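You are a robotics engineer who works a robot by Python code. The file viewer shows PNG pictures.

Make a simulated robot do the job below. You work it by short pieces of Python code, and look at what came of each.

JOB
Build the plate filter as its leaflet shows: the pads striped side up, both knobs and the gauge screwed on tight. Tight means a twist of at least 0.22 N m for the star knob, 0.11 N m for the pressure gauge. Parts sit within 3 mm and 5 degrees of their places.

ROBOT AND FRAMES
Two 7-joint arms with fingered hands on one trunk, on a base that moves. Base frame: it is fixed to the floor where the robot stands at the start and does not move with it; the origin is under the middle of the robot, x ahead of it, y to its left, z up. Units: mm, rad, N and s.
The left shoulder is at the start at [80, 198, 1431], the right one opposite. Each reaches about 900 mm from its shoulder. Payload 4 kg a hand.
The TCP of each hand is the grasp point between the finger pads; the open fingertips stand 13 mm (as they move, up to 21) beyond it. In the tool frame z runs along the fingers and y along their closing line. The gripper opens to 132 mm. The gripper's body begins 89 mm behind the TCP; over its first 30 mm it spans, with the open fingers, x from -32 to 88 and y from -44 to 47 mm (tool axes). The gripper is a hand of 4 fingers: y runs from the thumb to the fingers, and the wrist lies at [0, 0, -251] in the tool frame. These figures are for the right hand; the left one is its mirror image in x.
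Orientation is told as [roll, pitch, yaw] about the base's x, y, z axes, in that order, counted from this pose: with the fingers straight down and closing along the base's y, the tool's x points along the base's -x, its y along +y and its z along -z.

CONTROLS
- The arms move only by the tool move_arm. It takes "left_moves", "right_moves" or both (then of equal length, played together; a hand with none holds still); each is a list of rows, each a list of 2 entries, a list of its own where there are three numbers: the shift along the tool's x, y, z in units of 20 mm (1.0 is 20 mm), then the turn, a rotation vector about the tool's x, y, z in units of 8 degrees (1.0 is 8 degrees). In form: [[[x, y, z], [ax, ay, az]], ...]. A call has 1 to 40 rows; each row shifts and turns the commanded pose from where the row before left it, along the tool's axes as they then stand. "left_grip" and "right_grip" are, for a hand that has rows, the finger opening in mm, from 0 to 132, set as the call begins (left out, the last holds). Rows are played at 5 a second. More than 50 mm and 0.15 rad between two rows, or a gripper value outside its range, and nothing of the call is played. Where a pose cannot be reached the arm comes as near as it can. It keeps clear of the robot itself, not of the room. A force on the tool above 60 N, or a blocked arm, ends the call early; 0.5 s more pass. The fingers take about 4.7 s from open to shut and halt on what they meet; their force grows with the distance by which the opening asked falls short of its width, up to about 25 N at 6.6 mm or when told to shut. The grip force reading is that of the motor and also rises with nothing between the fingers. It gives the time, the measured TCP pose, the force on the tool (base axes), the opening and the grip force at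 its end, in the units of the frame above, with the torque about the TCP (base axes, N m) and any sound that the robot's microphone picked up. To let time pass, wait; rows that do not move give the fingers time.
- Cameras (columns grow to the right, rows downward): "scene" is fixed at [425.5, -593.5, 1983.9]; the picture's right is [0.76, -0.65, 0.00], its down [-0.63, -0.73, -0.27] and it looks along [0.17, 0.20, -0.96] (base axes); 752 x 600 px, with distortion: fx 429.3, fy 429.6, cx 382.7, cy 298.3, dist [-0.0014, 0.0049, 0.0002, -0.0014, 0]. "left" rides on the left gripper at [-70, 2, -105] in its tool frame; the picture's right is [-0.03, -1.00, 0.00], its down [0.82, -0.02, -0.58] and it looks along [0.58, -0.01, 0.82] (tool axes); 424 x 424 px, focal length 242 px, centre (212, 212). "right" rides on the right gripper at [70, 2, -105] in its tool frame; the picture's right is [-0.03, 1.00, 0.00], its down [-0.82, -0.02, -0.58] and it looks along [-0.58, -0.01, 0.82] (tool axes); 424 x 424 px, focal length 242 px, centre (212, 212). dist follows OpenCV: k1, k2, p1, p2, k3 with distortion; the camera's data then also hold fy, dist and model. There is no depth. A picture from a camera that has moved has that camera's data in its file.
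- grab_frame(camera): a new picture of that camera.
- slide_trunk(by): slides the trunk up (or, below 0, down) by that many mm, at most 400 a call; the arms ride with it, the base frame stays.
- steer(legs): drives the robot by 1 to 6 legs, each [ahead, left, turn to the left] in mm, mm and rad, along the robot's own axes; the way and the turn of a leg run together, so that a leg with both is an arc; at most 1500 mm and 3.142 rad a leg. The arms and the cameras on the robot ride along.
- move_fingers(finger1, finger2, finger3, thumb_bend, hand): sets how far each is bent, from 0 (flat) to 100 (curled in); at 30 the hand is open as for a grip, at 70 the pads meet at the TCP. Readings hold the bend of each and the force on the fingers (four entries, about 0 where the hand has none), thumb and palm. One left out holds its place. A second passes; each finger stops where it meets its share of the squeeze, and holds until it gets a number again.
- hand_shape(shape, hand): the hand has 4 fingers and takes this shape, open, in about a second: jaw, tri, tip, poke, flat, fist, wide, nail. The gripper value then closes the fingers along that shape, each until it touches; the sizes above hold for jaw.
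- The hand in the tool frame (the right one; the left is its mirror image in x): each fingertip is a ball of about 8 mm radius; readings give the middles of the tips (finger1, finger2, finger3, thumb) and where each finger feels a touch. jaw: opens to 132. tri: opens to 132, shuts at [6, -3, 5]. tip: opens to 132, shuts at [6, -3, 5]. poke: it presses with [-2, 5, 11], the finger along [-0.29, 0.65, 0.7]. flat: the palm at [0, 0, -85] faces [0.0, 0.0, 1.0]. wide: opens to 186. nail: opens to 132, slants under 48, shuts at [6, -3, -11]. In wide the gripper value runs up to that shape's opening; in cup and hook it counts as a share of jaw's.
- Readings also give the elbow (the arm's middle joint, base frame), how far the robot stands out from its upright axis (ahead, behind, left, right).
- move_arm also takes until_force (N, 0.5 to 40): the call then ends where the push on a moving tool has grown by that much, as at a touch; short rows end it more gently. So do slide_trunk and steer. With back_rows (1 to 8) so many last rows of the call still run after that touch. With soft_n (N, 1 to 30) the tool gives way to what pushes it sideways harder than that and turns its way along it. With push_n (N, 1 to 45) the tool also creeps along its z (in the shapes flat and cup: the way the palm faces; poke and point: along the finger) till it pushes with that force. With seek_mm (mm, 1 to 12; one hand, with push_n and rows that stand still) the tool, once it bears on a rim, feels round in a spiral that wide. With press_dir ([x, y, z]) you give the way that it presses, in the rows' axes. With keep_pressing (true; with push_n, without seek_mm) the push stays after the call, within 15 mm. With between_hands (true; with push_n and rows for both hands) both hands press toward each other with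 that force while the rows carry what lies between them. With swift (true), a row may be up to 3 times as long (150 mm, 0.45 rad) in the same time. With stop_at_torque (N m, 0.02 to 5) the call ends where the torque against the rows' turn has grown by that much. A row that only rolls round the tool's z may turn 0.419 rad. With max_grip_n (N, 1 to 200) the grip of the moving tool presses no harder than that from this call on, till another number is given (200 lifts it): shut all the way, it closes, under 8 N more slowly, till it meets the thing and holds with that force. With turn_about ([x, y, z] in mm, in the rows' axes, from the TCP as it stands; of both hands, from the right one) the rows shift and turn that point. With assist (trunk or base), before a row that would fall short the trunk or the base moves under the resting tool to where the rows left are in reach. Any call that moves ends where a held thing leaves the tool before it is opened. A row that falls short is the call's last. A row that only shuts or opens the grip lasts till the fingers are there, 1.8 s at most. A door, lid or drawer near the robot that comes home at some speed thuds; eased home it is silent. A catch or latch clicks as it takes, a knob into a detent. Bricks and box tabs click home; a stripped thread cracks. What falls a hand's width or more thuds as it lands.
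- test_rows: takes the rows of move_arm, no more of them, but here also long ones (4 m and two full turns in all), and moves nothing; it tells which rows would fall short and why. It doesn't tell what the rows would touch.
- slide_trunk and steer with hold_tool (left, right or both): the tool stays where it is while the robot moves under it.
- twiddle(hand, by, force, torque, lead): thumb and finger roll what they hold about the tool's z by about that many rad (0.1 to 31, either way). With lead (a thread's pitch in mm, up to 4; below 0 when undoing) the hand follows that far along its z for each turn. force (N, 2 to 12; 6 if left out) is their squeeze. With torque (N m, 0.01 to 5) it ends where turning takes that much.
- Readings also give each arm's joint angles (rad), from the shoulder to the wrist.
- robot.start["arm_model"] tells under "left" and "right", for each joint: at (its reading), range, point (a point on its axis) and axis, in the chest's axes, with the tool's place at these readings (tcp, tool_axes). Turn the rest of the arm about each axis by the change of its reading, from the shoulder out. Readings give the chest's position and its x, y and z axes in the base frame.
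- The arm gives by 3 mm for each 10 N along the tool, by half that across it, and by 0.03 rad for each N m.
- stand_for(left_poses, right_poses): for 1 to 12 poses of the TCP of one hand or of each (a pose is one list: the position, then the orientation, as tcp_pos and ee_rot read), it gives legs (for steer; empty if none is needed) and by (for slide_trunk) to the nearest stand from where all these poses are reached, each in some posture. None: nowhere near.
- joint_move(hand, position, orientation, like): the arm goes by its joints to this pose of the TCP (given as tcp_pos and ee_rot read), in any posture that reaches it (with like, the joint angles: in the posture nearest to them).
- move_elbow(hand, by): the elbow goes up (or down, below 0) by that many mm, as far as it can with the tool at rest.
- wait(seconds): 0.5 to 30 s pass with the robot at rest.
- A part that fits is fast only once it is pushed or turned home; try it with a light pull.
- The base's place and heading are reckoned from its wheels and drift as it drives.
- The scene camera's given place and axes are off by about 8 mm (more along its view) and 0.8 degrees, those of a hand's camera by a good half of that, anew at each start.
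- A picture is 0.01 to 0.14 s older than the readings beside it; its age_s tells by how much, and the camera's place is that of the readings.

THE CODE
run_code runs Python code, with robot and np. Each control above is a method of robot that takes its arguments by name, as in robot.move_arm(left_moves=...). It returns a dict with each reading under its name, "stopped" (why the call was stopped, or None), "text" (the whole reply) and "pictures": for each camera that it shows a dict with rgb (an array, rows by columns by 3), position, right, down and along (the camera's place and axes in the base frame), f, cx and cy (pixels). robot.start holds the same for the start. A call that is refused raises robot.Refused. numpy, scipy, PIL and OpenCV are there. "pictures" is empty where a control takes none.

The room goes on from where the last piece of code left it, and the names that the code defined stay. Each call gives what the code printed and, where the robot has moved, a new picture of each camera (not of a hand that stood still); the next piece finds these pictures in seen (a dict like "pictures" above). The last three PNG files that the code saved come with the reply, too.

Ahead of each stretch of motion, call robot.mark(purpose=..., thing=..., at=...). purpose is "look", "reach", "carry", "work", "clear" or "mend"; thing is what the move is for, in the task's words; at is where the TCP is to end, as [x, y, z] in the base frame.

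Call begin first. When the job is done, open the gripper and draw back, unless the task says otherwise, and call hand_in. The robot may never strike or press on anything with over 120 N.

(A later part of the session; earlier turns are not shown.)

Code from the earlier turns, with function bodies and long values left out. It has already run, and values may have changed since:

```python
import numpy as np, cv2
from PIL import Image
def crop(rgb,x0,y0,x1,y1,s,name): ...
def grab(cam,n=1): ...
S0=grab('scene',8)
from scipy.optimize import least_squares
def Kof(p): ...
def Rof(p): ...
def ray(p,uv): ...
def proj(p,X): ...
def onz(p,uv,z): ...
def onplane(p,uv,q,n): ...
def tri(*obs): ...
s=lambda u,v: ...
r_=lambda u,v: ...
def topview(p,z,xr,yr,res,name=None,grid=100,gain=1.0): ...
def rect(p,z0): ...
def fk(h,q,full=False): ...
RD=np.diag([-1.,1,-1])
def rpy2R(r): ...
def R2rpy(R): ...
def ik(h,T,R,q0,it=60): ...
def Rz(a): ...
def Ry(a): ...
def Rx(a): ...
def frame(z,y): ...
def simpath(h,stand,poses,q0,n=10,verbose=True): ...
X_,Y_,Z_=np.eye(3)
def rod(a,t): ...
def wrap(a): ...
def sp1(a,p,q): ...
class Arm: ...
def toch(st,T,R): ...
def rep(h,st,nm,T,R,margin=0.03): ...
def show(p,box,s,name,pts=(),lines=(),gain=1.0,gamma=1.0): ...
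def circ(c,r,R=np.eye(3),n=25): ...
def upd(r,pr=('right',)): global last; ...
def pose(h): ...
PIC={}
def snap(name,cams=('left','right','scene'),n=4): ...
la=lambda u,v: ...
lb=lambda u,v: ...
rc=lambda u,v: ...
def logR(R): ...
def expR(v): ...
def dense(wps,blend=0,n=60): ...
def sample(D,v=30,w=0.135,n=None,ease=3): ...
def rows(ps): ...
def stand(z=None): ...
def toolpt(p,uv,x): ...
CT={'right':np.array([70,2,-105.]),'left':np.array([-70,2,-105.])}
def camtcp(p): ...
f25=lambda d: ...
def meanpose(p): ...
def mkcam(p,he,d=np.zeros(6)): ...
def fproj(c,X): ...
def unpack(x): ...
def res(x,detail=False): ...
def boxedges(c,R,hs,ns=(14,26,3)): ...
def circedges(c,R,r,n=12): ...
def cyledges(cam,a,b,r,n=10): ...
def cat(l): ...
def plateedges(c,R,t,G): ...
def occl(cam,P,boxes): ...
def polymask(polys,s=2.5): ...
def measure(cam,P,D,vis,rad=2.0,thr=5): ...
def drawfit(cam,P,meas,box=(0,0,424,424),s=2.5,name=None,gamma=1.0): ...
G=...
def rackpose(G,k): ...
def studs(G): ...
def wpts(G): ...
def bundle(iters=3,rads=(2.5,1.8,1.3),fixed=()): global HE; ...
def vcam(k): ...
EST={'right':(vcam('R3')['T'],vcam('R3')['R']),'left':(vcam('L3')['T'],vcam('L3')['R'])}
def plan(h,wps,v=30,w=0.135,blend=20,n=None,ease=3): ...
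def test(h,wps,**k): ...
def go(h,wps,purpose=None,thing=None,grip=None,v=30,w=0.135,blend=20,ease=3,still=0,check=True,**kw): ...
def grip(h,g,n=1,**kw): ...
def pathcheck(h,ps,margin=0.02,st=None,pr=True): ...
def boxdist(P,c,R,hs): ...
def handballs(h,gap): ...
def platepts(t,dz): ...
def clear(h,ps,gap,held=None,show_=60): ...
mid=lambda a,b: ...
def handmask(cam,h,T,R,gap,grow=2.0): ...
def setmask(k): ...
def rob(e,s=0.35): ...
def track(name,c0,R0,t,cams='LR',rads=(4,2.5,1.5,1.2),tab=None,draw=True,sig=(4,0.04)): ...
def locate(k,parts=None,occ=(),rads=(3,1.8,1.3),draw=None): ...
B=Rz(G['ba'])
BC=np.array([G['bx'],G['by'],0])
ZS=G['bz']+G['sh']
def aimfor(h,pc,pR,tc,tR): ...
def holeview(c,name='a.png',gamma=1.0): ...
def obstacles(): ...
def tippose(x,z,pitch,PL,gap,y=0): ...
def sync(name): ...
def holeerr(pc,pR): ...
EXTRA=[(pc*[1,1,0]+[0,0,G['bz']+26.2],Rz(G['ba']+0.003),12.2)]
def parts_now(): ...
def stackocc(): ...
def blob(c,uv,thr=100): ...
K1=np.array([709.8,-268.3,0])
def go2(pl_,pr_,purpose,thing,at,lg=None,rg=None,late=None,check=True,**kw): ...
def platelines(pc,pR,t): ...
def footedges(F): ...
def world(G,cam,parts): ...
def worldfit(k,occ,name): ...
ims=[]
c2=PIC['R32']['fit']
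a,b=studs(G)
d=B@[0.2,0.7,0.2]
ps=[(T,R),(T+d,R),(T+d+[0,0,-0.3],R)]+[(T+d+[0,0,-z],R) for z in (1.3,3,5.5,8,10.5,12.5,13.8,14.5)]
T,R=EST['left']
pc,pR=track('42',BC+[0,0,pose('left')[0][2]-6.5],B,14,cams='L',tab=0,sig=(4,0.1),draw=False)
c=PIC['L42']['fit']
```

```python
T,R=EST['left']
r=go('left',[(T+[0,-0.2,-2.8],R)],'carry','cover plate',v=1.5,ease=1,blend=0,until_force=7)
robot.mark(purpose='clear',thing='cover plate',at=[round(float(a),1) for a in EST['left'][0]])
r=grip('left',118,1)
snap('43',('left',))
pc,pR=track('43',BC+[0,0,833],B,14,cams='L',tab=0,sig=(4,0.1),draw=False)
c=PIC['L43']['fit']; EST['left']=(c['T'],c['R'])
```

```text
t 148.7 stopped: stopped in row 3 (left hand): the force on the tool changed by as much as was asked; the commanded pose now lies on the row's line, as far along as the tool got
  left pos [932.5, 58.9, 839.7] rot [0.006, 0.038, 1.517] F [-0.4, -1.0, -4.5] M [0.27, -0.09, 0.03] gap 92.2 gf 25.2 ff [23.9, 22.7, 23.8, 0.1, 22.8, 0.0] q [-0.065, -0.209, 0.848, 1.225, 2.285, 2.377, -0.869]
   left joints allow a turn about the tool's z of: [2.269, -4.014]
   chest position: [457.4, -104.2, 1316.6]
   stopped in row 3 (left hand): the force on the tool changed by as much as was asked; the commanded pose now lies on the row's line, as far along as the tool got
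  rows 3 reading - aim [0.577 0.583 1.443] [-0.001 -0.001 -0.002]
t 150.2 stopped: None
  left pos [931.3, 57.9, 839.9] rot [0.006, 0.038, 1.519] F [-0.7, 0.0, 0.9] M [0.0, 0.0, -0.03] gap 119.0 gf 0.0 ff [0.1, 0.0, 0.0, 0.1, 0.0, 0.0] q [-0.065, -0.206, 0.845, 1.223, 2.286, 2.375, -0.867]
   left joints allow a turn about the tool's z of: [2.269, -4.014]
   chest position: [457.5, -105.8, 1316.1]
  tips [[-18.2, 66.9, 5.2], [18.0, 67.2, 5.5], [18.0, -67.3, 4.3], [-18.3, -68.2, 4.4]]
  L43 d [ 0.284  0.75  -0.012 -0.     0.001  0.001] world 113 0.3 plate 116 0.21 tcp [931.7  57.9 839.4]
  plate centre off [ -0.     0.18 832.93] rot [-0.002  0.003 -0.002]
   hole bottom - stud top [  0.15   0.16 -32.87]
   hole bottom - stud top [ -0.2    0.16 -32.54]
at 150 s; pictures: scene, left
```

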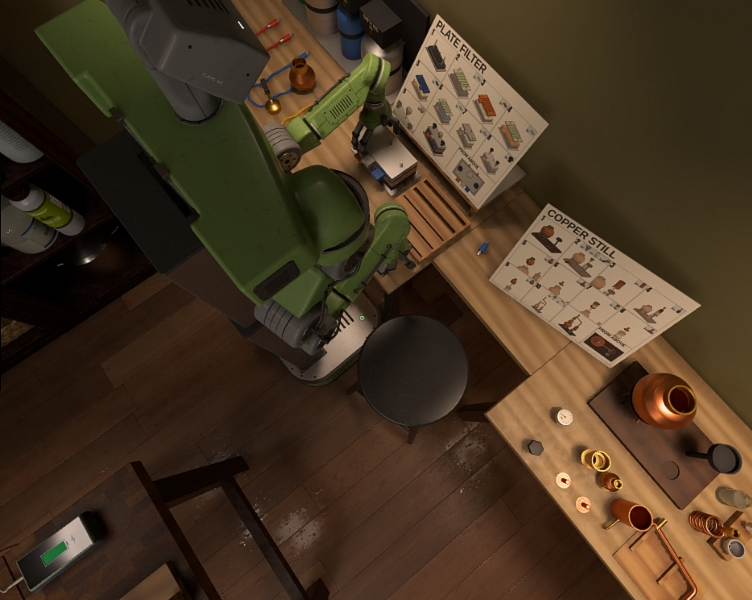

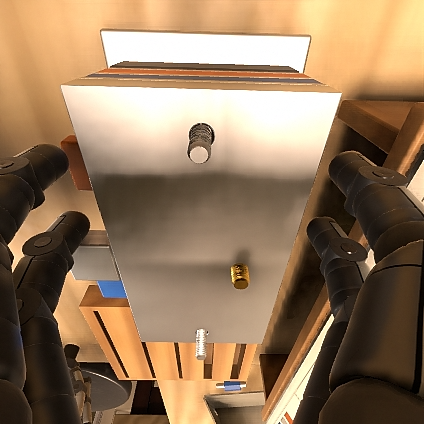

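```python
STACK=50; CV=(pc*[1,1,0]+[0,0,G['bz']+43.1],Rz(G['ba']-0.002),14); EXTRA.append(CV)
# nipple on the seated cover
NIPuv=(215+447/16,250+592/16); c34=PIC['L34']['fit']
for zt in (785,786): print('nipple in cover frame',Rz(G['ca']).T@(onz(c34,NIPuv,zt)-[G['cx'],G['cy'],G['cz']]))
X,e=tri((c34,NIPuv),(PIC['L33']['fit'],(578/2.5,553/2.5)),(PIC['R32']['fit'],(82/2.5,703/2.5)),(PIC['R34']['fit'],(110+295/8,330+252/8))); print(Rz(G['ca']).T@(X-[G['cx'],G['cy'],G['cz']]),e)
# scene camera correction
cp=lambda x,y:np.array([G['cx'],G['cy'],G['cz']])+Rz(G['ca'])@[x,y,0]; rp=lambda k,y:rackpose(G,k)[0]+B@[0,y,49.6]; w=wpts(G)
pairs=[(cp(-49.6,-95),s(289,546)),(cp(49.6,-95),s(403,447)),(cp(49.6,95),s(203,254)),(cp(-49.6,95),s(87,348)),(cp(0,-78),s(328,479)),(cp(0,78),s(162,317)),(rp('p1',-95),s(619,688)),(rp('p1',95),s(413,443)),(rp('p2',-95),s(678,640)),(rp('p2',95),s(469,402)),(rp('p3',-95),s(735,598)),(rp('p3',95),s(527,363)),(w['sRt'],s(508,260)),(w['sRb'],s(503,327)),(w['sLt'],s(349,86)),(w['sLb'],s(354,151)),(K1+[0,0,792.4],s(453,768))]
def scam(x):
    Rc=expR(x[3:])@Rof(S0); q=dict(S0); q.update(position=S0['position']+x[:3],right=Rc[:,0],down=Rc[:,1],along=Rc[:,2]); return q
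f=least_squares(lambda x:np.r_[x/[10,10,15,.014,.014,.014],(proj(scam(x),[p for p,_ in pairs])-[u for _,u in pairs]).ravel()/0.4],np.zeros(6),x_scale='jac'); SC=scam(f.x); print(f.x,np.abs(f.fun[6:]).mean()*0.4)
K2=onz(SC,(480+225/4,360+352/4),792.4); GA=onz(SC,(480+341/4,360+229/4),788); print(K2,GA)
topview(SC,792,(620,820),(-1000,-800),0.25,'a.png',50,1.5)
for z in (1200,1150,1100,1070):
    rep('right',stand(z),f'K2 {z}',K2*[1,1,0]+[0,0,791],RD,0.0);rep('right',stand(z),f'K2up {z}',K2*[1,1,0]+[0,0,830],RD,0.0);rep('right',stand(z),f'GA {z}',GA*[1,1,0]+[0,0,787],RD,0.0)
def obsR(az,tilt): 
    d=np.array([np.cos(az),np.sin(az),0]); z=d*np.sin(tilt)-Z_*np.cos(tilt); return frame(z,np.cross(d,Z_))
for az,tl in((-0.94,0.75),(-0.94,0.95)):
    Ro=obsR(az,tl); print(Ro@CT['left'])
    for z in (1317,1150,1100): rep('left',stand(z),f'obs {z}',(830,175,905),Ro)
c=PIC['R35']['fit']; print('stool foot',onz(c,(215,46),0),'base side',onz(c,(300,45),250),onz(c,(240,55),250))
```

```text
nipple in cover frame [22.082 -1.742 10.953]
nipple in cover frame [21.847 -0.452 11.953]
[21.951  0.103 11.185] [1.0, 0.3, 0.9, 0.5]
[-4.676  9.941  5.81  -0.002  0.009  0.009] 0.21964511133356646
[ 668.535 -907.794  792.4  ] [ 785.225 -904.483  788.   ]
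  K2 1200      phi -16..-7 [ 1.35  1.13  0.21  0.06  2.63  1.69 -0.3 ] [ 1.35  1.07  0.06  0.44  2.53  1.9  -0.4 ]
  K2up 1200    phi -10..2 [ 1.35  1.05  0.41  0.05  2.56  1.83 -0.36] [ 1.35  1.27 -0.41  0.85  2.4   2.14 -0.52]
  GA 1200      none
  K2 1150      phi -7..2 [ 1.35  1.02  0.43  0.11  2.53  1.9  -0.4 ] [ 1.35  1.02  0.16  0.55  2.4   2.14 -0.52]
  K2up 1150    phi -4..8 [ 1.35  1.04  0.53  0.04  2.49  1.98 -0.43] [ 1.35  1.05  0.15  0.63  2.29  2.31 -0.63]
  GA 1150      none
  K2 1100      phi -1..11 [ 1.35  1.03  0.53  0.11  2.45  2.06 -0.48] [ 1.35  1.31 -0.39  0.96  2.23  2.4  -0.7 ]
  K2up 1100    phi 2..14 [ 1.35  1.08  0.58  0.07  2.4   2.14 -0.52] [ 1.35  1.11  0.14  0.68  2.15  2.51 -0.77]
  GA 1100      none
  K2 1070      phi 2..14 [ 1.35  1.05  0.56  0.1   2.4   2.14 -0.52] [ 1.35  1.13  0.04  0.76  2.15  2.51 -0.77]
  K2up 1070    phi 5..17 [ 1.35  1.12  0.58  0.08  2.35  2.22 -0.57] [ 1.35  1.16  0.13  0.7   2.06  2.63 -0.87]
  GA 1070      none
[-74.035  97.981  29.113]
  obs 1317     phi 17..20 [ 0.85 -0.36  0.5   1.84  2.81  2.71 -1.02] [ 0.85 -0.18  0.17  2.05  2.72  2.83 -1.08]
  obs 1150     none
  obs 1100     none
[-76.003 100.675   4.138]
  obs 1317     none
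  obs 1150     none
  obs 1100     none
stool foot [ 699.29  -330.194    0.   ] base side [ 503.602 -333.117  250.   ] [ 642.332 -314.147  250.   ]
at 150 s; pictures: a.png
```

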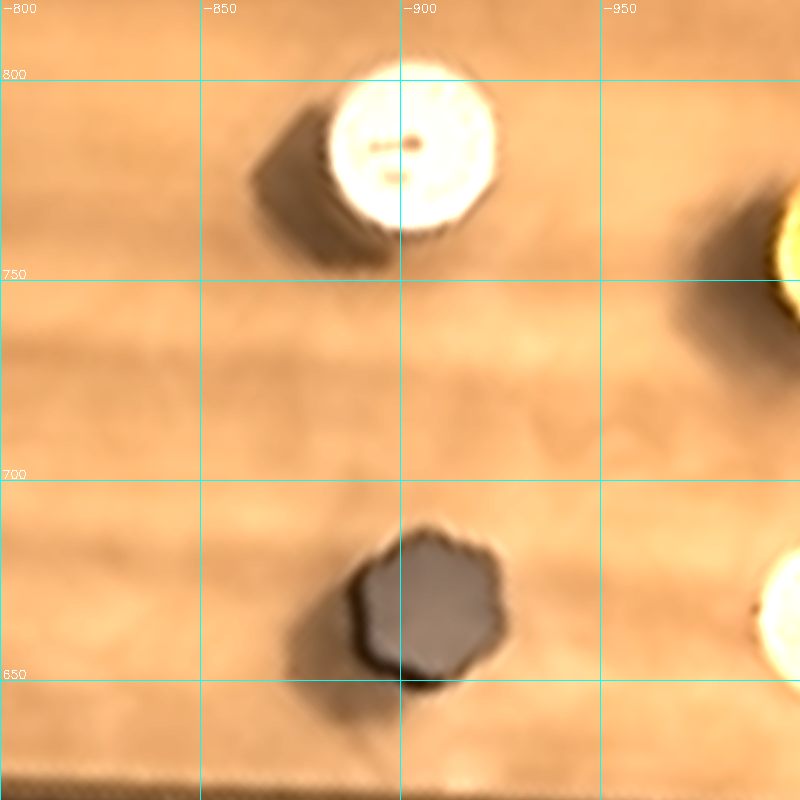

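```python
NIP=CV[0]*[1,1,0]+CV[1]@[22,0,0]; ZC=G['bz']+50.1; print(NIP,ZC)
Ro=Ry(-0.12)@obsR(-1.15,0.40); TO=np.array([850,210,992.]); print(TO+Ro@CT['left'],Ro[:,2]); rep('left',stand(),'obs',TO,Ro)
T,R=EST['left']
pl_=plan('left',[(T+[0,0,50],R),((915,120,945),R@expR(logR(R.T@Ro)*0.4)),(TO,Ro)],v=26); clear('left',pl_[1:],119,None,30)
cr=vcam('R36'); k=onz(cr,(62+622/4,100+345/4),792.4); print('knob seen',k,'tcp',cr['T'])
EST['right']=(cr['T']+(K1-k)*[1,1,0],cr['R'])
a,b=studs(G)
for yaw in (0.035-np.pi/6,0.035+np.pi/6): rep('right',stand(),'knob',K1+[0,0,791],Rz(yaw)@frame(-Z_,-X_))
for yaw in (-3.5,-2,0,1,2,2.6): rep('right',stand(),f'stud {yaw}',a*[1,1,0]+[0,0,885],Rz(yaw)@frame(-Z_,-X_))
topview(cr,792.4,(680,740),(-300,-240),0.1,'a.png',10,1.8)
```

```text
[952.553  12.845   0.   ] 839.8608926840039
[ 797.143  305.355 1055.582] [ 0.268 -0.355 -0.895]
  obs          phi 20..23 [ 0.7  -0.77  1.62  1.19  2.52  2.69 -1.21] [ 0.7  -0.69  1.5   1.28  2.4   2.83 -1.31]
  clear ('hand', 'base') (np.float64(8.5), array([932.,  58., 845.]))
  clear ('hand', 'ogtab') (np.float64(26.6), array([932.,  58., 845.]))
knob seen [ 711.242 -267.555  792.4  ] tcp [ 711.81  -262.847  812.36 ]
  knob         phi -4..5 [-0.2  -1.06  0.95  1.73  2.49  1.98  0.03] [-0.2  -0.68  0.33  2.12  2.35  2.22 -0.1 ]
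  knob         phi -4..5 [-0.2  -1.06  0.95  1.73  2.49  1.98 -1.01] [-0.2  -0.68  0.33  2.12  2.35  2.22 -1.15]
  stud -3.5    phi -7..5 [-0.78  0.52  0.85  0.19  2.53  1.9  -2.61] [-0.78  0.62  0.31  0.84  2.35  2.22 -2.79]
  stud -2      phi -7..5 [-0.78  0.52  0.85  0.19  2.53  1.9   2.17] [-0.78  0.62  0.31  0.84  2.35  2.22  1.99]
  stud 0       phi -7..5 [-0.78  0.52  0.85  0.19  2.53  1.9   0.17] [-0.78  0.62  0.31  0.84  2.35  2.22 -0.01]
  stud 1       phi -7..5 [-0.78  0.52  0.85  0.19  2.53  1.9  -0.83] [-0.78  0.62  0.31  0.84  2.35  2.22 -1.01]
  stud 2       phi -7..5 [-0.78  0.52  0.85  0.19  2.53  1.9  -1.83] [-0.78  0.62  0.31  0.84  2.35  2.22 -2.01]
  stud 2.6     phi -7..5 [-0.78  0.52  0.85  0.19  2.53  1.9  -2.43] [-0.78  0.62  0.31  0.84  2.35  2.22 -2.61]
at 150 s; pictures: a.png
```

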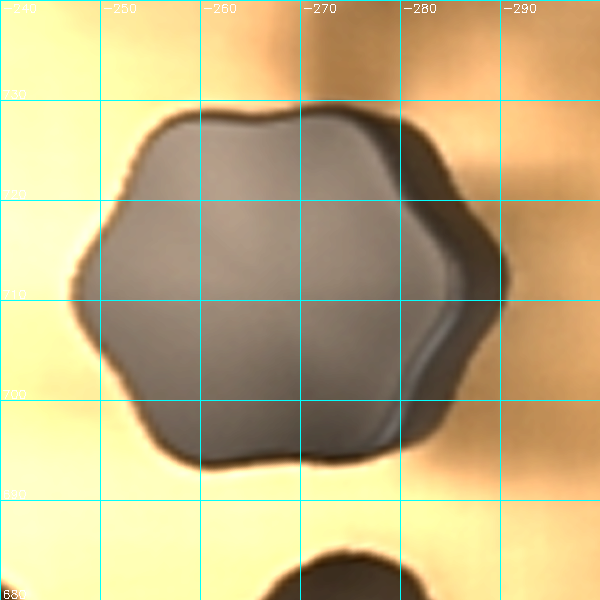

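```python
def star(n=72,r0=18.35,r1=1.2):
    th=np.arange(n)*2*np.pi/n; r=r0+r1*np.cos(6*th); dr=-6*r1*np.sin(6*th)
    P=np.stack([r*np.cos(th),r*np.sin(th),0*th],1); D=np.stack([dr*np.cos(th)-r*np.sin(th),dr*np.sin(th)+r*np.cos(th),0*th],1); return P,D/np.linalg.norm(D,axis=1)[:,None]
def rimedges(cam,top,R,prof,z0,z1,sel=None):
    P,Dd=prof; N=np.stack([Dd[:,1],-Dd[:,0],Dd[:,2]],1); v=R.T@(cam['position']-top)-P; v[:,2]=0; s_=(N*v).sum(1)/np.linalg.norm(v,axis=1)
    if sel is None: sel=np.where(s_>0.15,1,np.where(s_<-0.15,-1,0))
    Q=P.copy(); Q[:,2]=np.where(sel>0,z1,z0); return Q@R.T+top,Dd@R.T,sel
def fitknob(cam,top,yaw,prof=None,z0=-0.7,z1=-11.3,rads=(6,3,1.5),name=None,sz=0.3):
    prof=prof or star(); x=np.r_[top,yaw]; x0=x.copy()
    for rad in rads:
        P,Dd,sel=rimedges(cam,x[:3],Rz(x[3]),prof,z0,z1); me=measure(cam,P,Dd,sel!=0,rad,12); idx,m,n=me
        f=least_squares(lambda x:np.r_[(x[2]-x0[2])/sz,(x[3]-x0[3])/1,rob(((fproj(cam,rimedges(cam,x[:3],Rz(x[3]),prof,z0,z1,sel)[0][idx])-m)*n).sum(1),max(.5,rad/3))],x); x=f.x
    P=rimedges(cam,x[:3],Rz(x[3]),prof,z0,z1,sel)[0]; e=((fproj(cam,P[idx])-m)*n).sum(1); print('  knob fit',x,len(e),np.median(np.abs(e)).round(2),'mean',e.mean().round(2))
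    if name:
        u=fproj(cam,x[:3])[0].astype(int); drawfit(cam,P,me,(u[0]-70,u[1]-70,u[0]+70,u[1]+70),6,name,0.7)
    return x
cr['mask']=None
x=fitknob(cr,[711.3,-266.8,792.4],np.pi/2+0.04,name='a.png')
EST['right']=(cr['T'],cr['R'])
RK=Rz(x[3]-np.pi/2+np.pi/6)@frame(-Z_,-X_); kp=np.r_[x[:2],791.4]
pr_=plan('right',[(kp+[0,0,17],RK),(kp,RK)],n=len(pl_)-1,blend=4)
r=go2(pl_,pr_,'reach','star knob',kp,rg=36,lg=132)
snap('44',('left','right')); cr=vcam('R44'); setmask('R44'); cr=vcam('R44')
x=fitknob(cr,x[:3],x[3],name='b.png'); print('in tool',cr['R'].T@(x[:3]-cr['T']),R2rpy(cr['R']))
cl=locate('L44',draw='c.png')
```

```text
knob fit [ 711.189 -267.398  793.147    1.613] 64 0.58 mean -0.62
t 153.8 stopped: None
  left pos [851.0, 210.9, 993.1] rot [-0.123, 0.44, 1.934] F [0.8, -0.3, 0.1] M [0.0, 0.01, 0.04] gap 131.6 gf 0.0 ff [0.0, 0.0, 0.0, 0.1, 0.1, 0.0] q [0.691, -0.67, 1.461, 1.309, 2.379, 2.85, -1.328]
  right pos [711.2, -268.7, 790.1] rot [-0.005, -0.005, 2.135] F [0.4, -0.5, -0.9] M [-0.02, 0.02, -0.02] gap 36.1 gf 0.0 ff [0.1, 0.0, 0.0, 0.0, 0.0, 0.0] q [-0.185, -0.852, 0.623, 1.929, 2.431, 2.096, -1.094]
   left joints allow a turn about the tool's z of: [0.0, -4.189]
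   right joints allow a turn about the tool's z of: [4.189, -1.92]
   chest position: [456.1, -105.2, 1319.6]
   left reading - aim [1.  0.9 1.1] [ 0.006  0.001 -0.007]
   right reading - aim [ 0.011 -1.302 -1.3  ] [ 0.007 -0.002 -0.002]
  knob fit [ 710.543 -268.288  793.858    1.606] 50 0.31 mean -0.31
in tool [-0.199  0.178 -3.673] [-0.004 -0.004  2.135]
  L44 d [ 0.722 -0.327 -1.199 -0.001 -0.     0.   ] 370 0.3 tcp [852.  209.6 992. ] [-0.123  0.442  1.934]
at 154 s; pictures: scene, right, left, a.png, b.png, c.png
```

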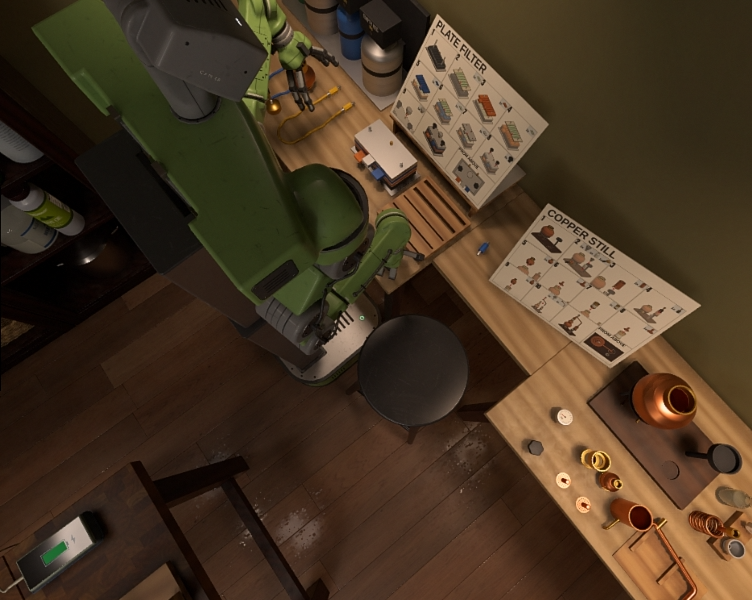

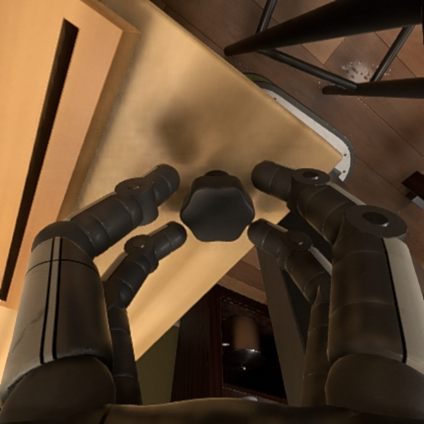

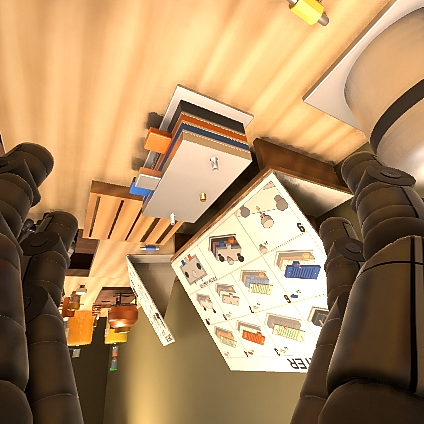

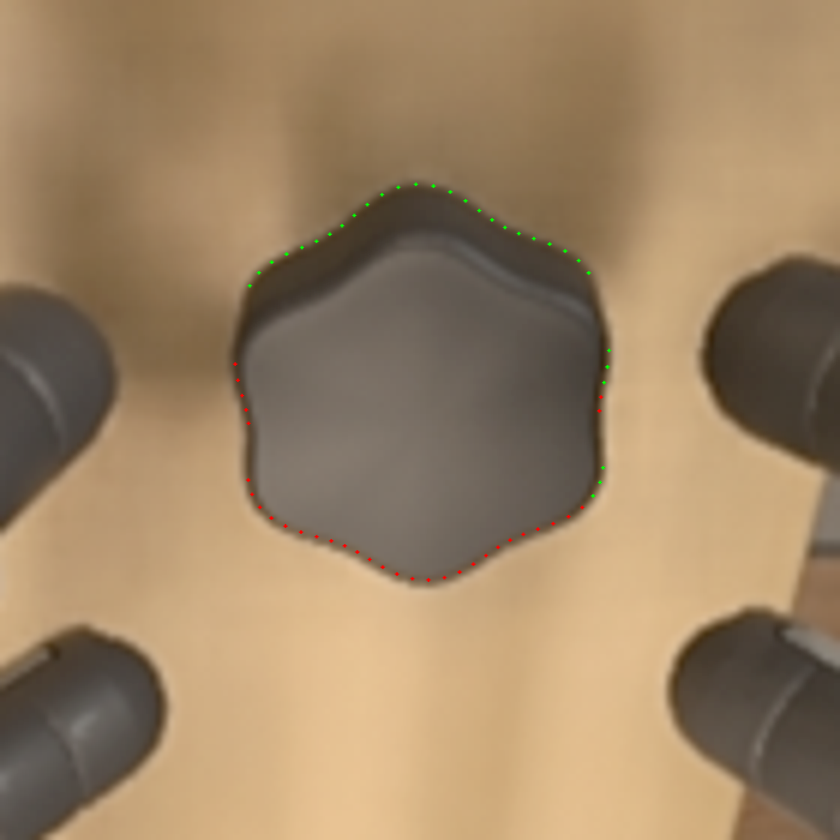

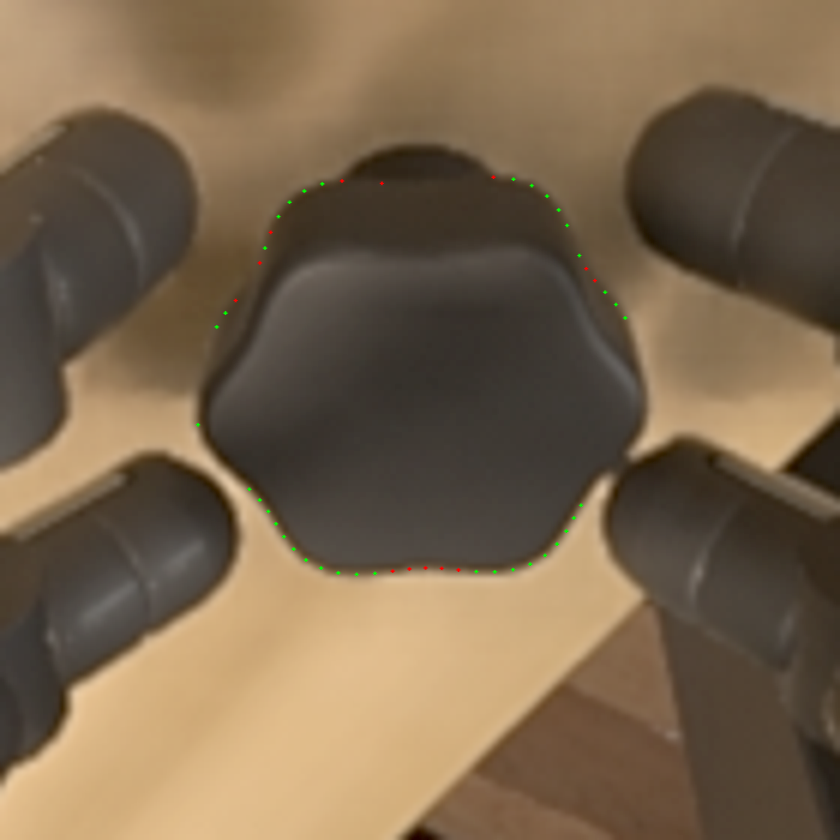

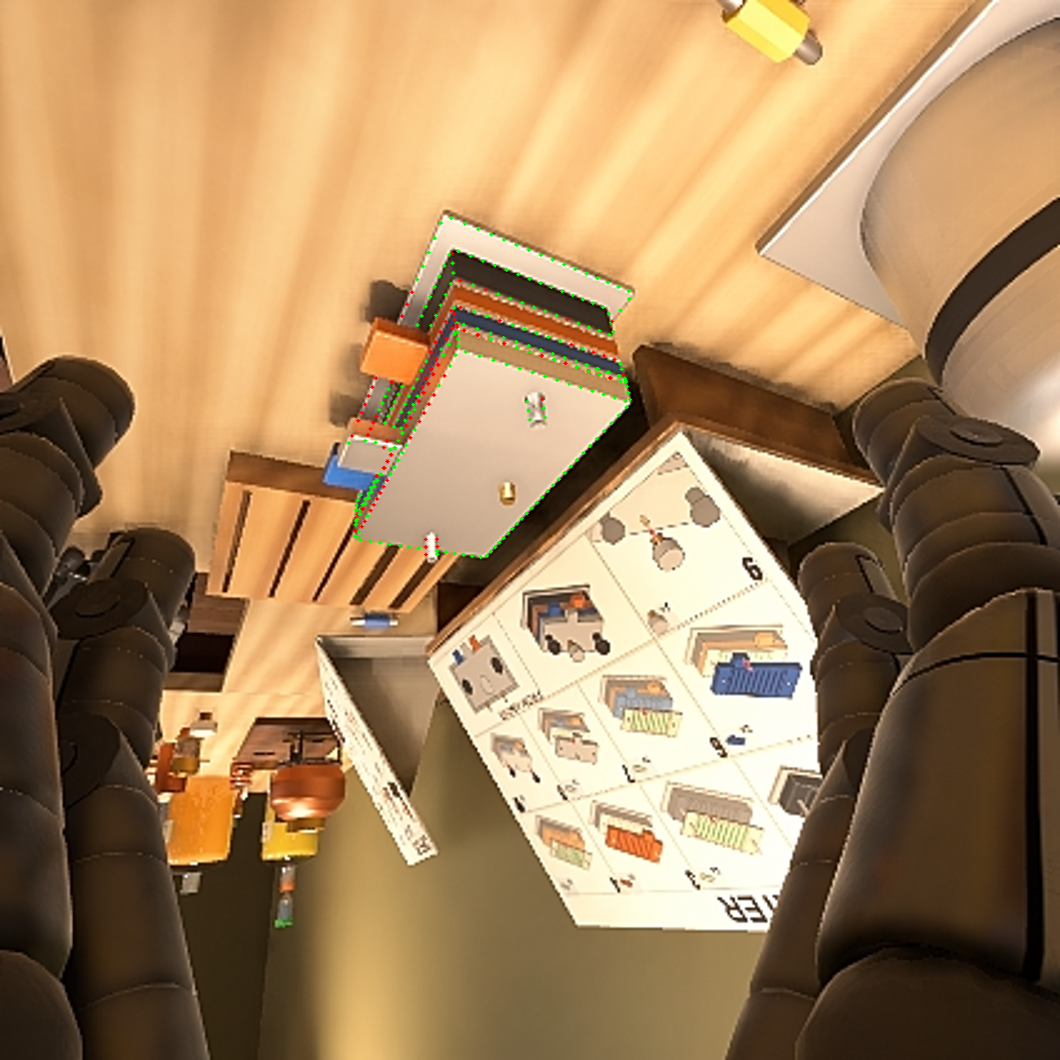

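```python
for r0 in (18.5,18.75):
    x1=fitknob(cr,x[:3],x[3],prof=star(r0=r0,r1=1.25),sz=10,rads=(2,1.5)); print('in tool',cr['R'].T@(x1[:3]-cr['T']))
    for k in ('R35','R4'):
        c_=dict(PIC[k]['fit']); c_['mask']=None; fitknob(c_,[710,-268.5,792.4],1.61,prof=star(r0=r0,r1=1.25),sz=10,rads=(3,2,1.5))
STAR=star(r0=18.6,r1=1.25)
x=fitknob(cr,x[:3],x[3],prof=STAR,sz=10,rads=(2,1.5)); print('in tool',cr['R'].T@(x[:3]-cr['T']))
EST['right']=(cr['T'],cr['R']); RK=Rz(x[3]-np.pi/2+np.pi/6)@frame(-Z_,-X_)
r=go('right',[(x[:3]+[0,0,-1.3],RK)],'reach','star knob',grip=0,v=4,ease=1,still=6,max_grip_n=12)
print(r['right_fingertips'])
snap('45',('right',)); setmask('R45'); cr=vcam('R45')
x=fitknob(cr,x[:3],x[3],prof=STAR,sz=3,name='a.png'); print('in tool',cr['R'].T@(x[:3]-cr['T']),R2rpy(cr['R']))
```

```text
knob fit [ 710.607 -268.392  794.079    1.606] 48 0.18 mean 0.01
in tool [-0.078  0.179 -3.894]
  knob fit [ 710.51  -267.817  794.319    1.609] 66 0.1 mean -0.0
  knob fit [ 711.301 -268.347  794.139    1.607] 62 0.12 mean -0.04
  knob fit [ 710.161 -267.661  792.859    1.607] 47 0.17 mean -0.01
in tool [-0.93  0.17 -2.67]
  knob fit [ 710.522 -266.964  792.516    1.611] 66 0.11 mean -0.0
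  knob fit [ 710.268 -268.09   792.071    1.607] 62 0.1 mean -0.04
  knob fit [ 710.436 -268.116  793.608    1.607] 47 0.17 mean -0.01
in tool [-0.402  0.178 -3.422]
t 155.4 stopped: None
  right pos [709.8, -267.5, 792.8] rot [0.006, 0.0, 2.136] F [-0.6, 0.2, -1.1] M [-0.04, 0.02, 0.02] gap 19.2 gf 8.6 ff [6.7, 8.0, 6.6, 0.0, 7.8, 0.0] q [-0.199, -0.853, 0.634, 1.927, 2.414, 2.117, -1.094]
   right joints allow a turn about the tool's z of: [4.189, -1.92]
   chest position: [456.1, -105.3, 1319.5]
  rows 7 reading - aim [-0.636  0.616  0.492] [-0.003  0.005  0.005]
[[17.5, 17.8, 5.5], [-17.3, 17.4, 3.4], [-17.9, -14.9, 4.0], [19.5, -15.7, 4.8]]
  knob fit [ 709.271 -267.584  795.23     1.553] 16 0.1 mean -0.08
in tool [ 0.697  0.056 -2.657] [ 0.006 -0.001  2.136]
at 155 s; pictures: scene, right, a.png
```

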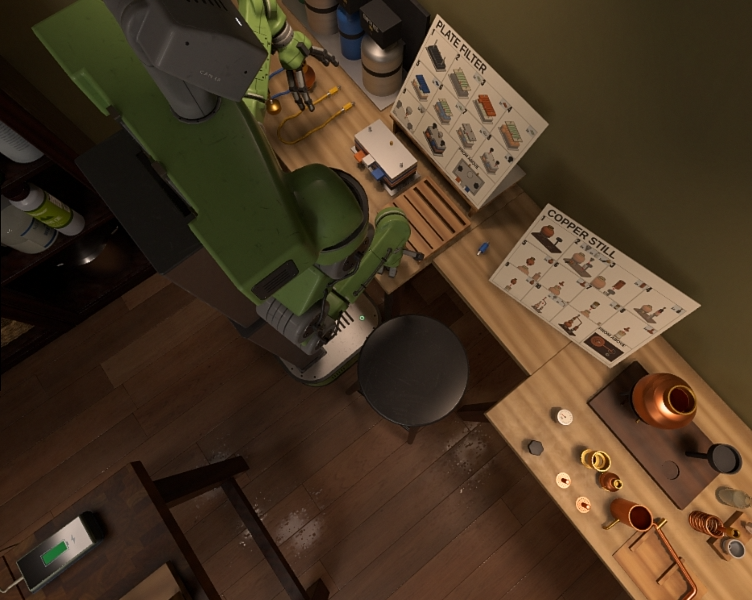

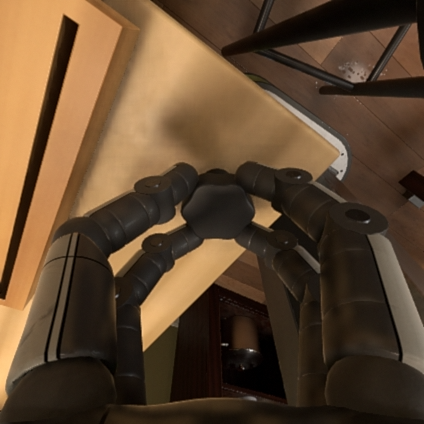

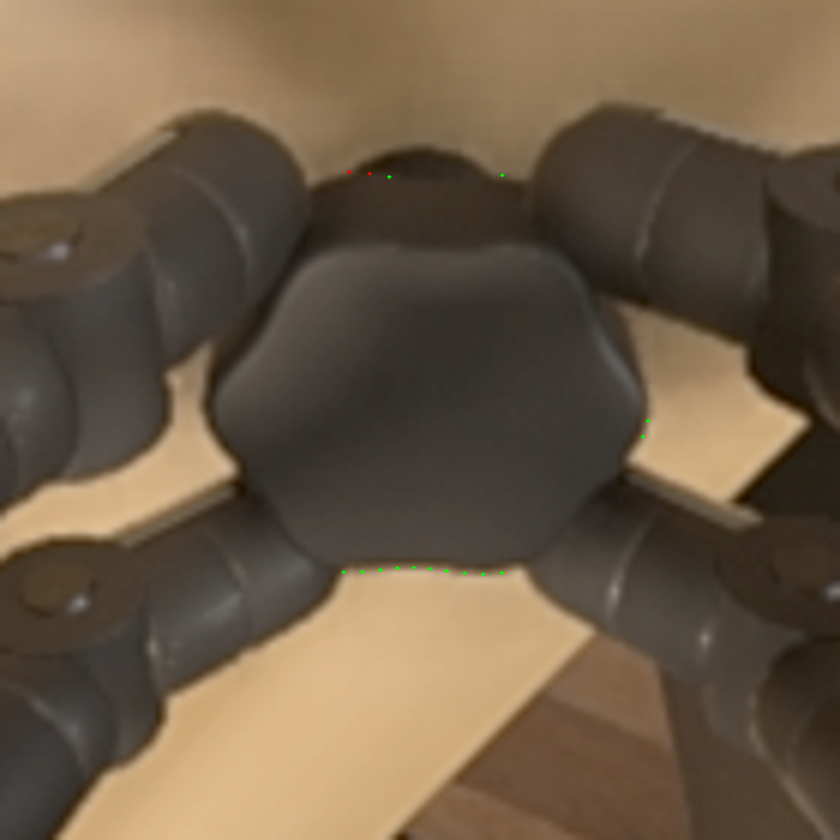

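```python
STAR=star(r0=18.75,r1=1.25)
EST['right']=(cr['T'],cr['R']); T0=cr['T']; SL,SR=[s_*[1,1,0] for s_ in studs(G)]
RY=lambda yaw:Rz(yaw)@frame(-Z_,-X_)
W=[(T0+[0,0,35],RY(0.565)),((765,-190,885),RY(1.1)),((860,-30,925),RY(2.0)),(SL+[-5,-8,922],RY(2.7)),(SL+[0,0,901],RY(2.75))]
ps=plan('right',W,v=30,ease=4); kb=np.array([[0,0,22,11.],[0,0,5,20]]); clear('right',ps[2:],19,kb,45)
r=go('right',W,'carry','star knob',v=30,ease=4)
snap('46',('left','right')); cl=locate('L46'); cr=locate('R46',draw='a.png')
def knoblines(T,R,bot=32.4,h=32.2,r=20,rs=10,th=12): return [circ(T+R@[0,0,bot],rs,R),circ(T+R@[0,0,bot-h],r,R)]
def closeup(c,X,name,lines=(),half=30,gamma=0.7):
    u=fproj(c,X)[0].astype(int); box=(u[0]-half,u[1]-half,u[0]+half,u[1]+half); s_=300/half
    Image.fromarray(np.hstack([show(c,box,s_,None,gamma=gamma),show(c,box,s_,None,lines=lines,gamma=gamma)])).save(name)
closeup(cl,SL+[0,0,875],'b.png',knoblines(cr['T'],cr['R'])+[circ(SL+[0,0,ZS],3.1)])
closeup(cr,SL+[0,0,885],'c.png',knoblines(cr['T'],cr['R'])+[circ(SL+[0,0,ZC],4)],60)
print(SL)
```

```text
clear ('hand', 'table') (np.float64(36.3), array([ 709., -267.,  810.]))
  clear ('hand', 'rack') (np.float64(36.0), array([ 709., -267.,  810.]))
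  clear ('hand', 'knob') (np.float64(3.0), array([ 709., -267.,  810.]))
  clear ('hand', 'studL') (np.float64(35.9), array([934.,  91., 902.]))
  clear ('hand', 'lefthand') (np.float64(37.7), array([934.,  91., 902.]))
  clear ('held', 'table') (np.float64(16.3), array([ 709., -267.,  810.]))
  clear ('held', 'knob') (np.float64(-17.4), array([ 709., -267.,  810.]))
  clear ('held', 'studL') (np.float64(11.4), array([934.,  91., 902.]))
  clear ('held', 'base') (np.float64(28.8), array([934.,  91., 902.]))
t 160.3 stopped: None
  right pos [937.0, 90.4, 900.4] rot [0.008, -0.006, -1.963] F [0.2, -0.6, -0.6] M [-0.02, 0.02, 0.0] gap 19.2 gf 7.9 ff [13.5, 10.4, 14.5, 0.1, 14.1, 0.1] q [-0.78, 0.52, 0.698, 0.478, 2.416, 2.096, -2.686]
   right joints allow a turn about the tool's z of: [5.76, -0.349]
   chest position: [457.5, -103.0, 1320.7]
  rows 22 reading - aim [ 2.724 -1.341 -0.6  ] [-0.009 -0.005 -0.001]
  L46 d [ 0.68   0.059 -1.153 -0.001 -0.     0.001] 343 0.25 tcp [852.2 210.3 991.8] [-0.123  0.443  1.934]
  R46 d [ 1.062  1.543 -0.441 -0.001  0.     0.   ] 172 0.25 tcp [937.1  91.8 900.1] [ 0.008 -0.008 -1.963]
[934.276  91.741   0.   ]
at 160 s; pictures: scene, right, a.png, b.png, c.png
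```

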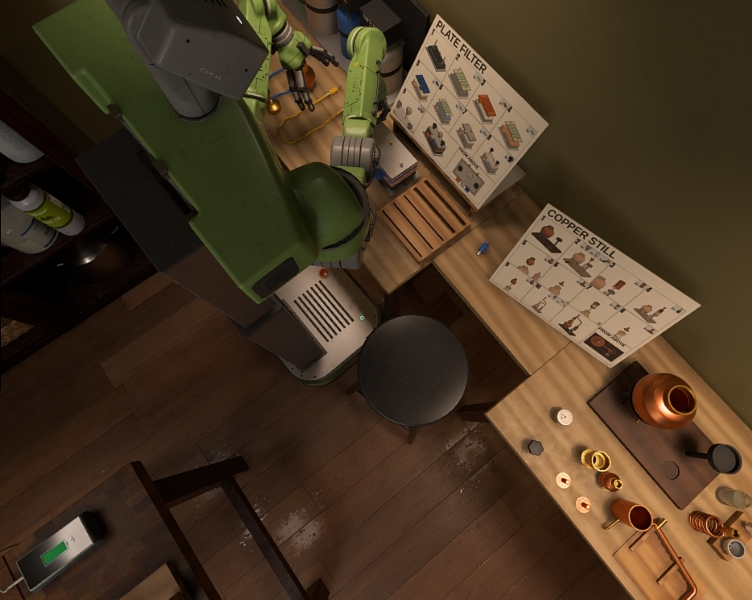

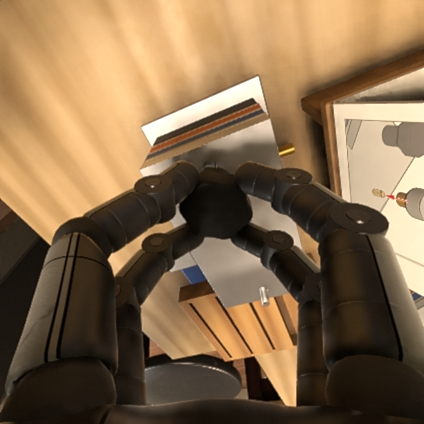

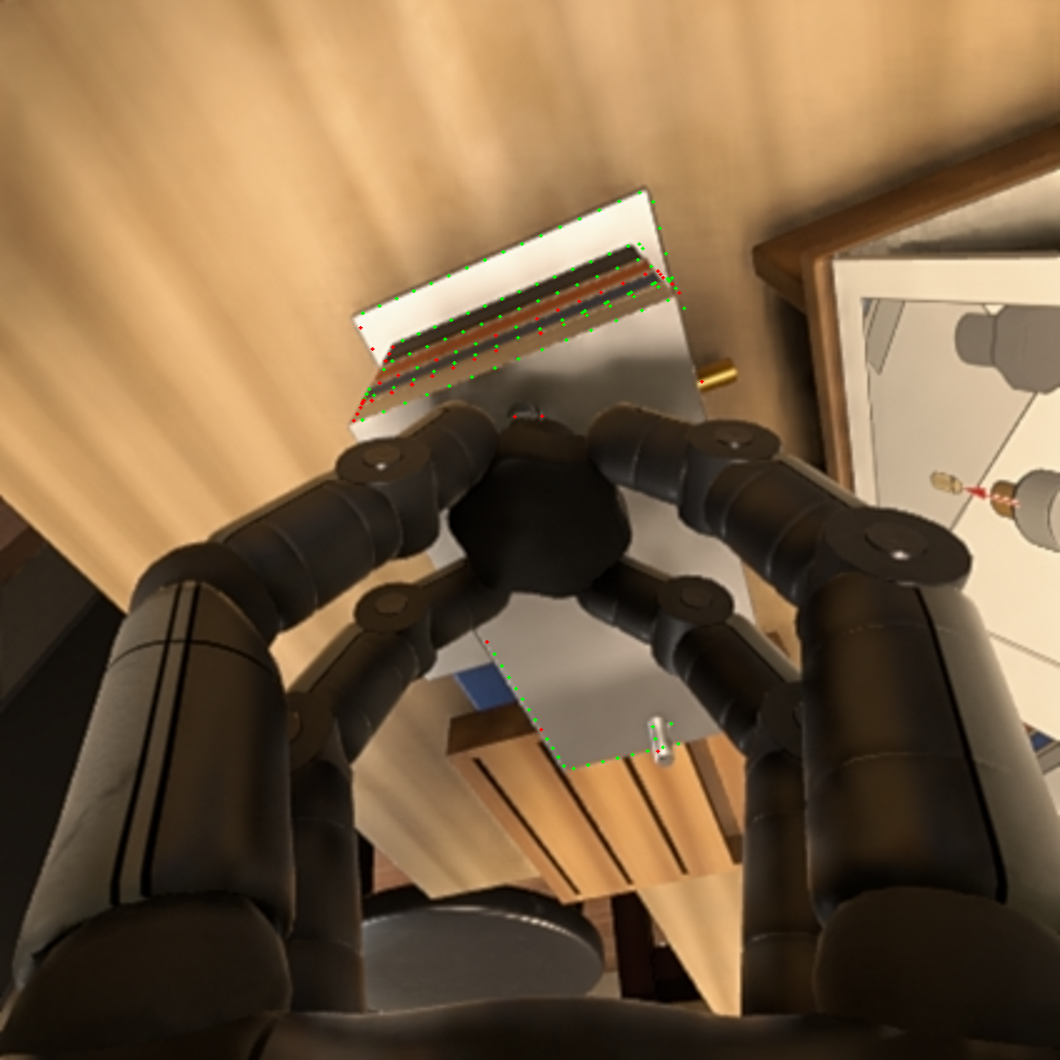

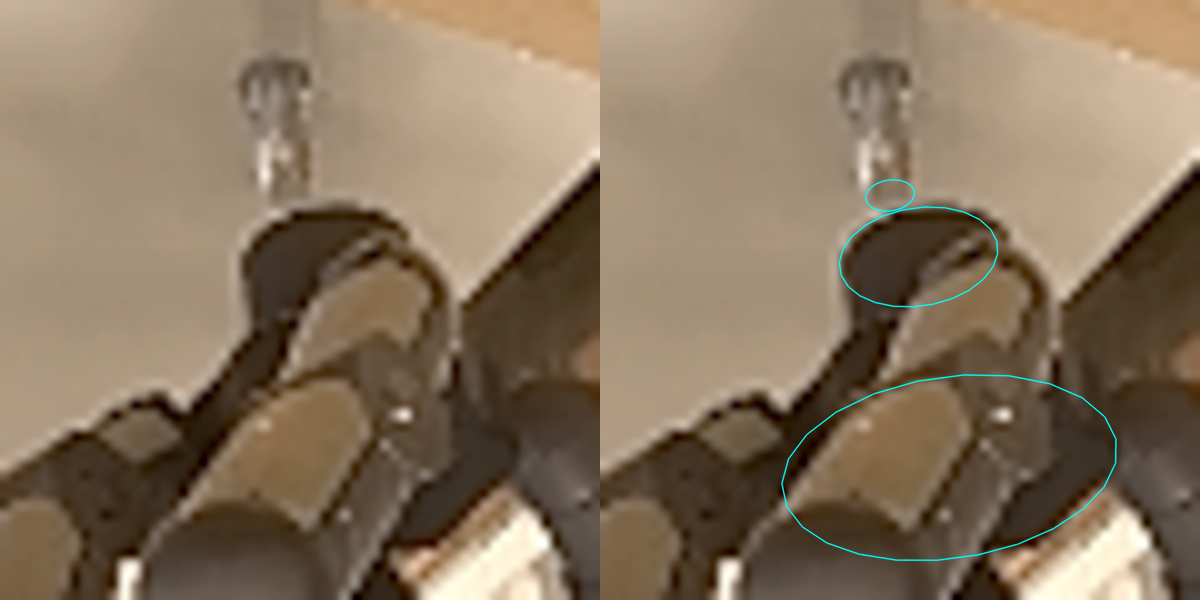

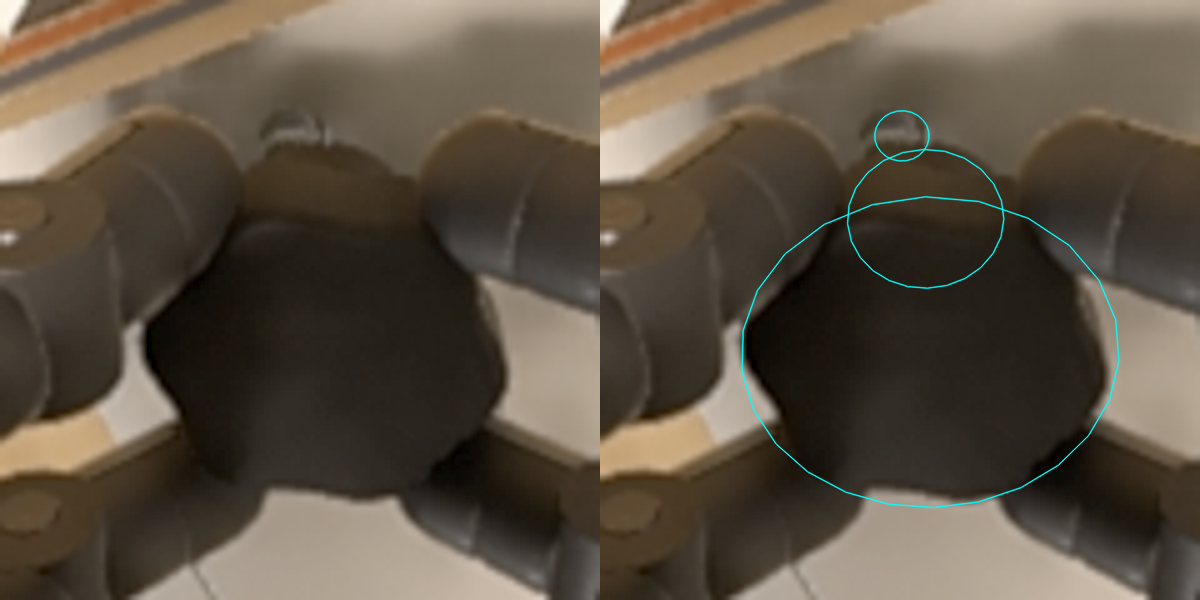

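```python
EST['right']=(cr['T'],cr['R']); kbot=cr['T']+cr['R']@[0,0,32.4]; print(kbot)
r=go('right',[(SL+[-0.5,-0.4,ZS+2+32.4],RY(2.75))],'carry','star knob',v=4,ease=2,until_force=3)
snap('47',('left','right')); cl=locate('L47'); cr=locate('R47')
closeup(cl,SL+[0,0,858],'b.png',knoblines(cr['T'],cr['R'])+[circ(SL+[0,0,ZC],4),circ(SL+[0,0,ZS-5],4)],20)
closeup(cr,SL+[0,0,875],'c.png',knoblines(cr['T'],cr['R'])+[circ(SL+[0,0,ZC],4)],55,0.5)
```

```text
[937.29   91.513 867.697]
t 162.3 stopped: None
  right pos [933.6, 90.0, 893.1] rot [0.001, 0.004, -1.964] F [-0.3, -0.9, 0.1] M [0.02, -0.05, 0.02] gap 19.5 gf 8.9 ff [12.9, 10.2, 13.8, 0.1, 13.9, 0.1] q [-0.778, 0.489, 0.707, 0.503, 2.433, 2.086, -2.681]
   right joints allow a turn about the tool's z of: [5.76, -0.349]
   chest position: [457.5, -103.0, 1320.6]
  rows 4 reading - aim [-0.176 -1.341  0.062] [ 0.003 -0.002 -0.002]
  L47 d [ 0.647  0.066 -1.18  -0.001 -0.     0.001] 341 0.26 tcp [852.2 210.4 991.8] [-0.123  0.443  1.934]
  R47 d [ 1.699  0.652 -0.042 -0.     0.     0.002] 172 0.26 tcp [935.2  90.9 893.9] [ 0.002  0.003 -1.963]
at 162 s; pictures: scene, right, b.png, c.png
```

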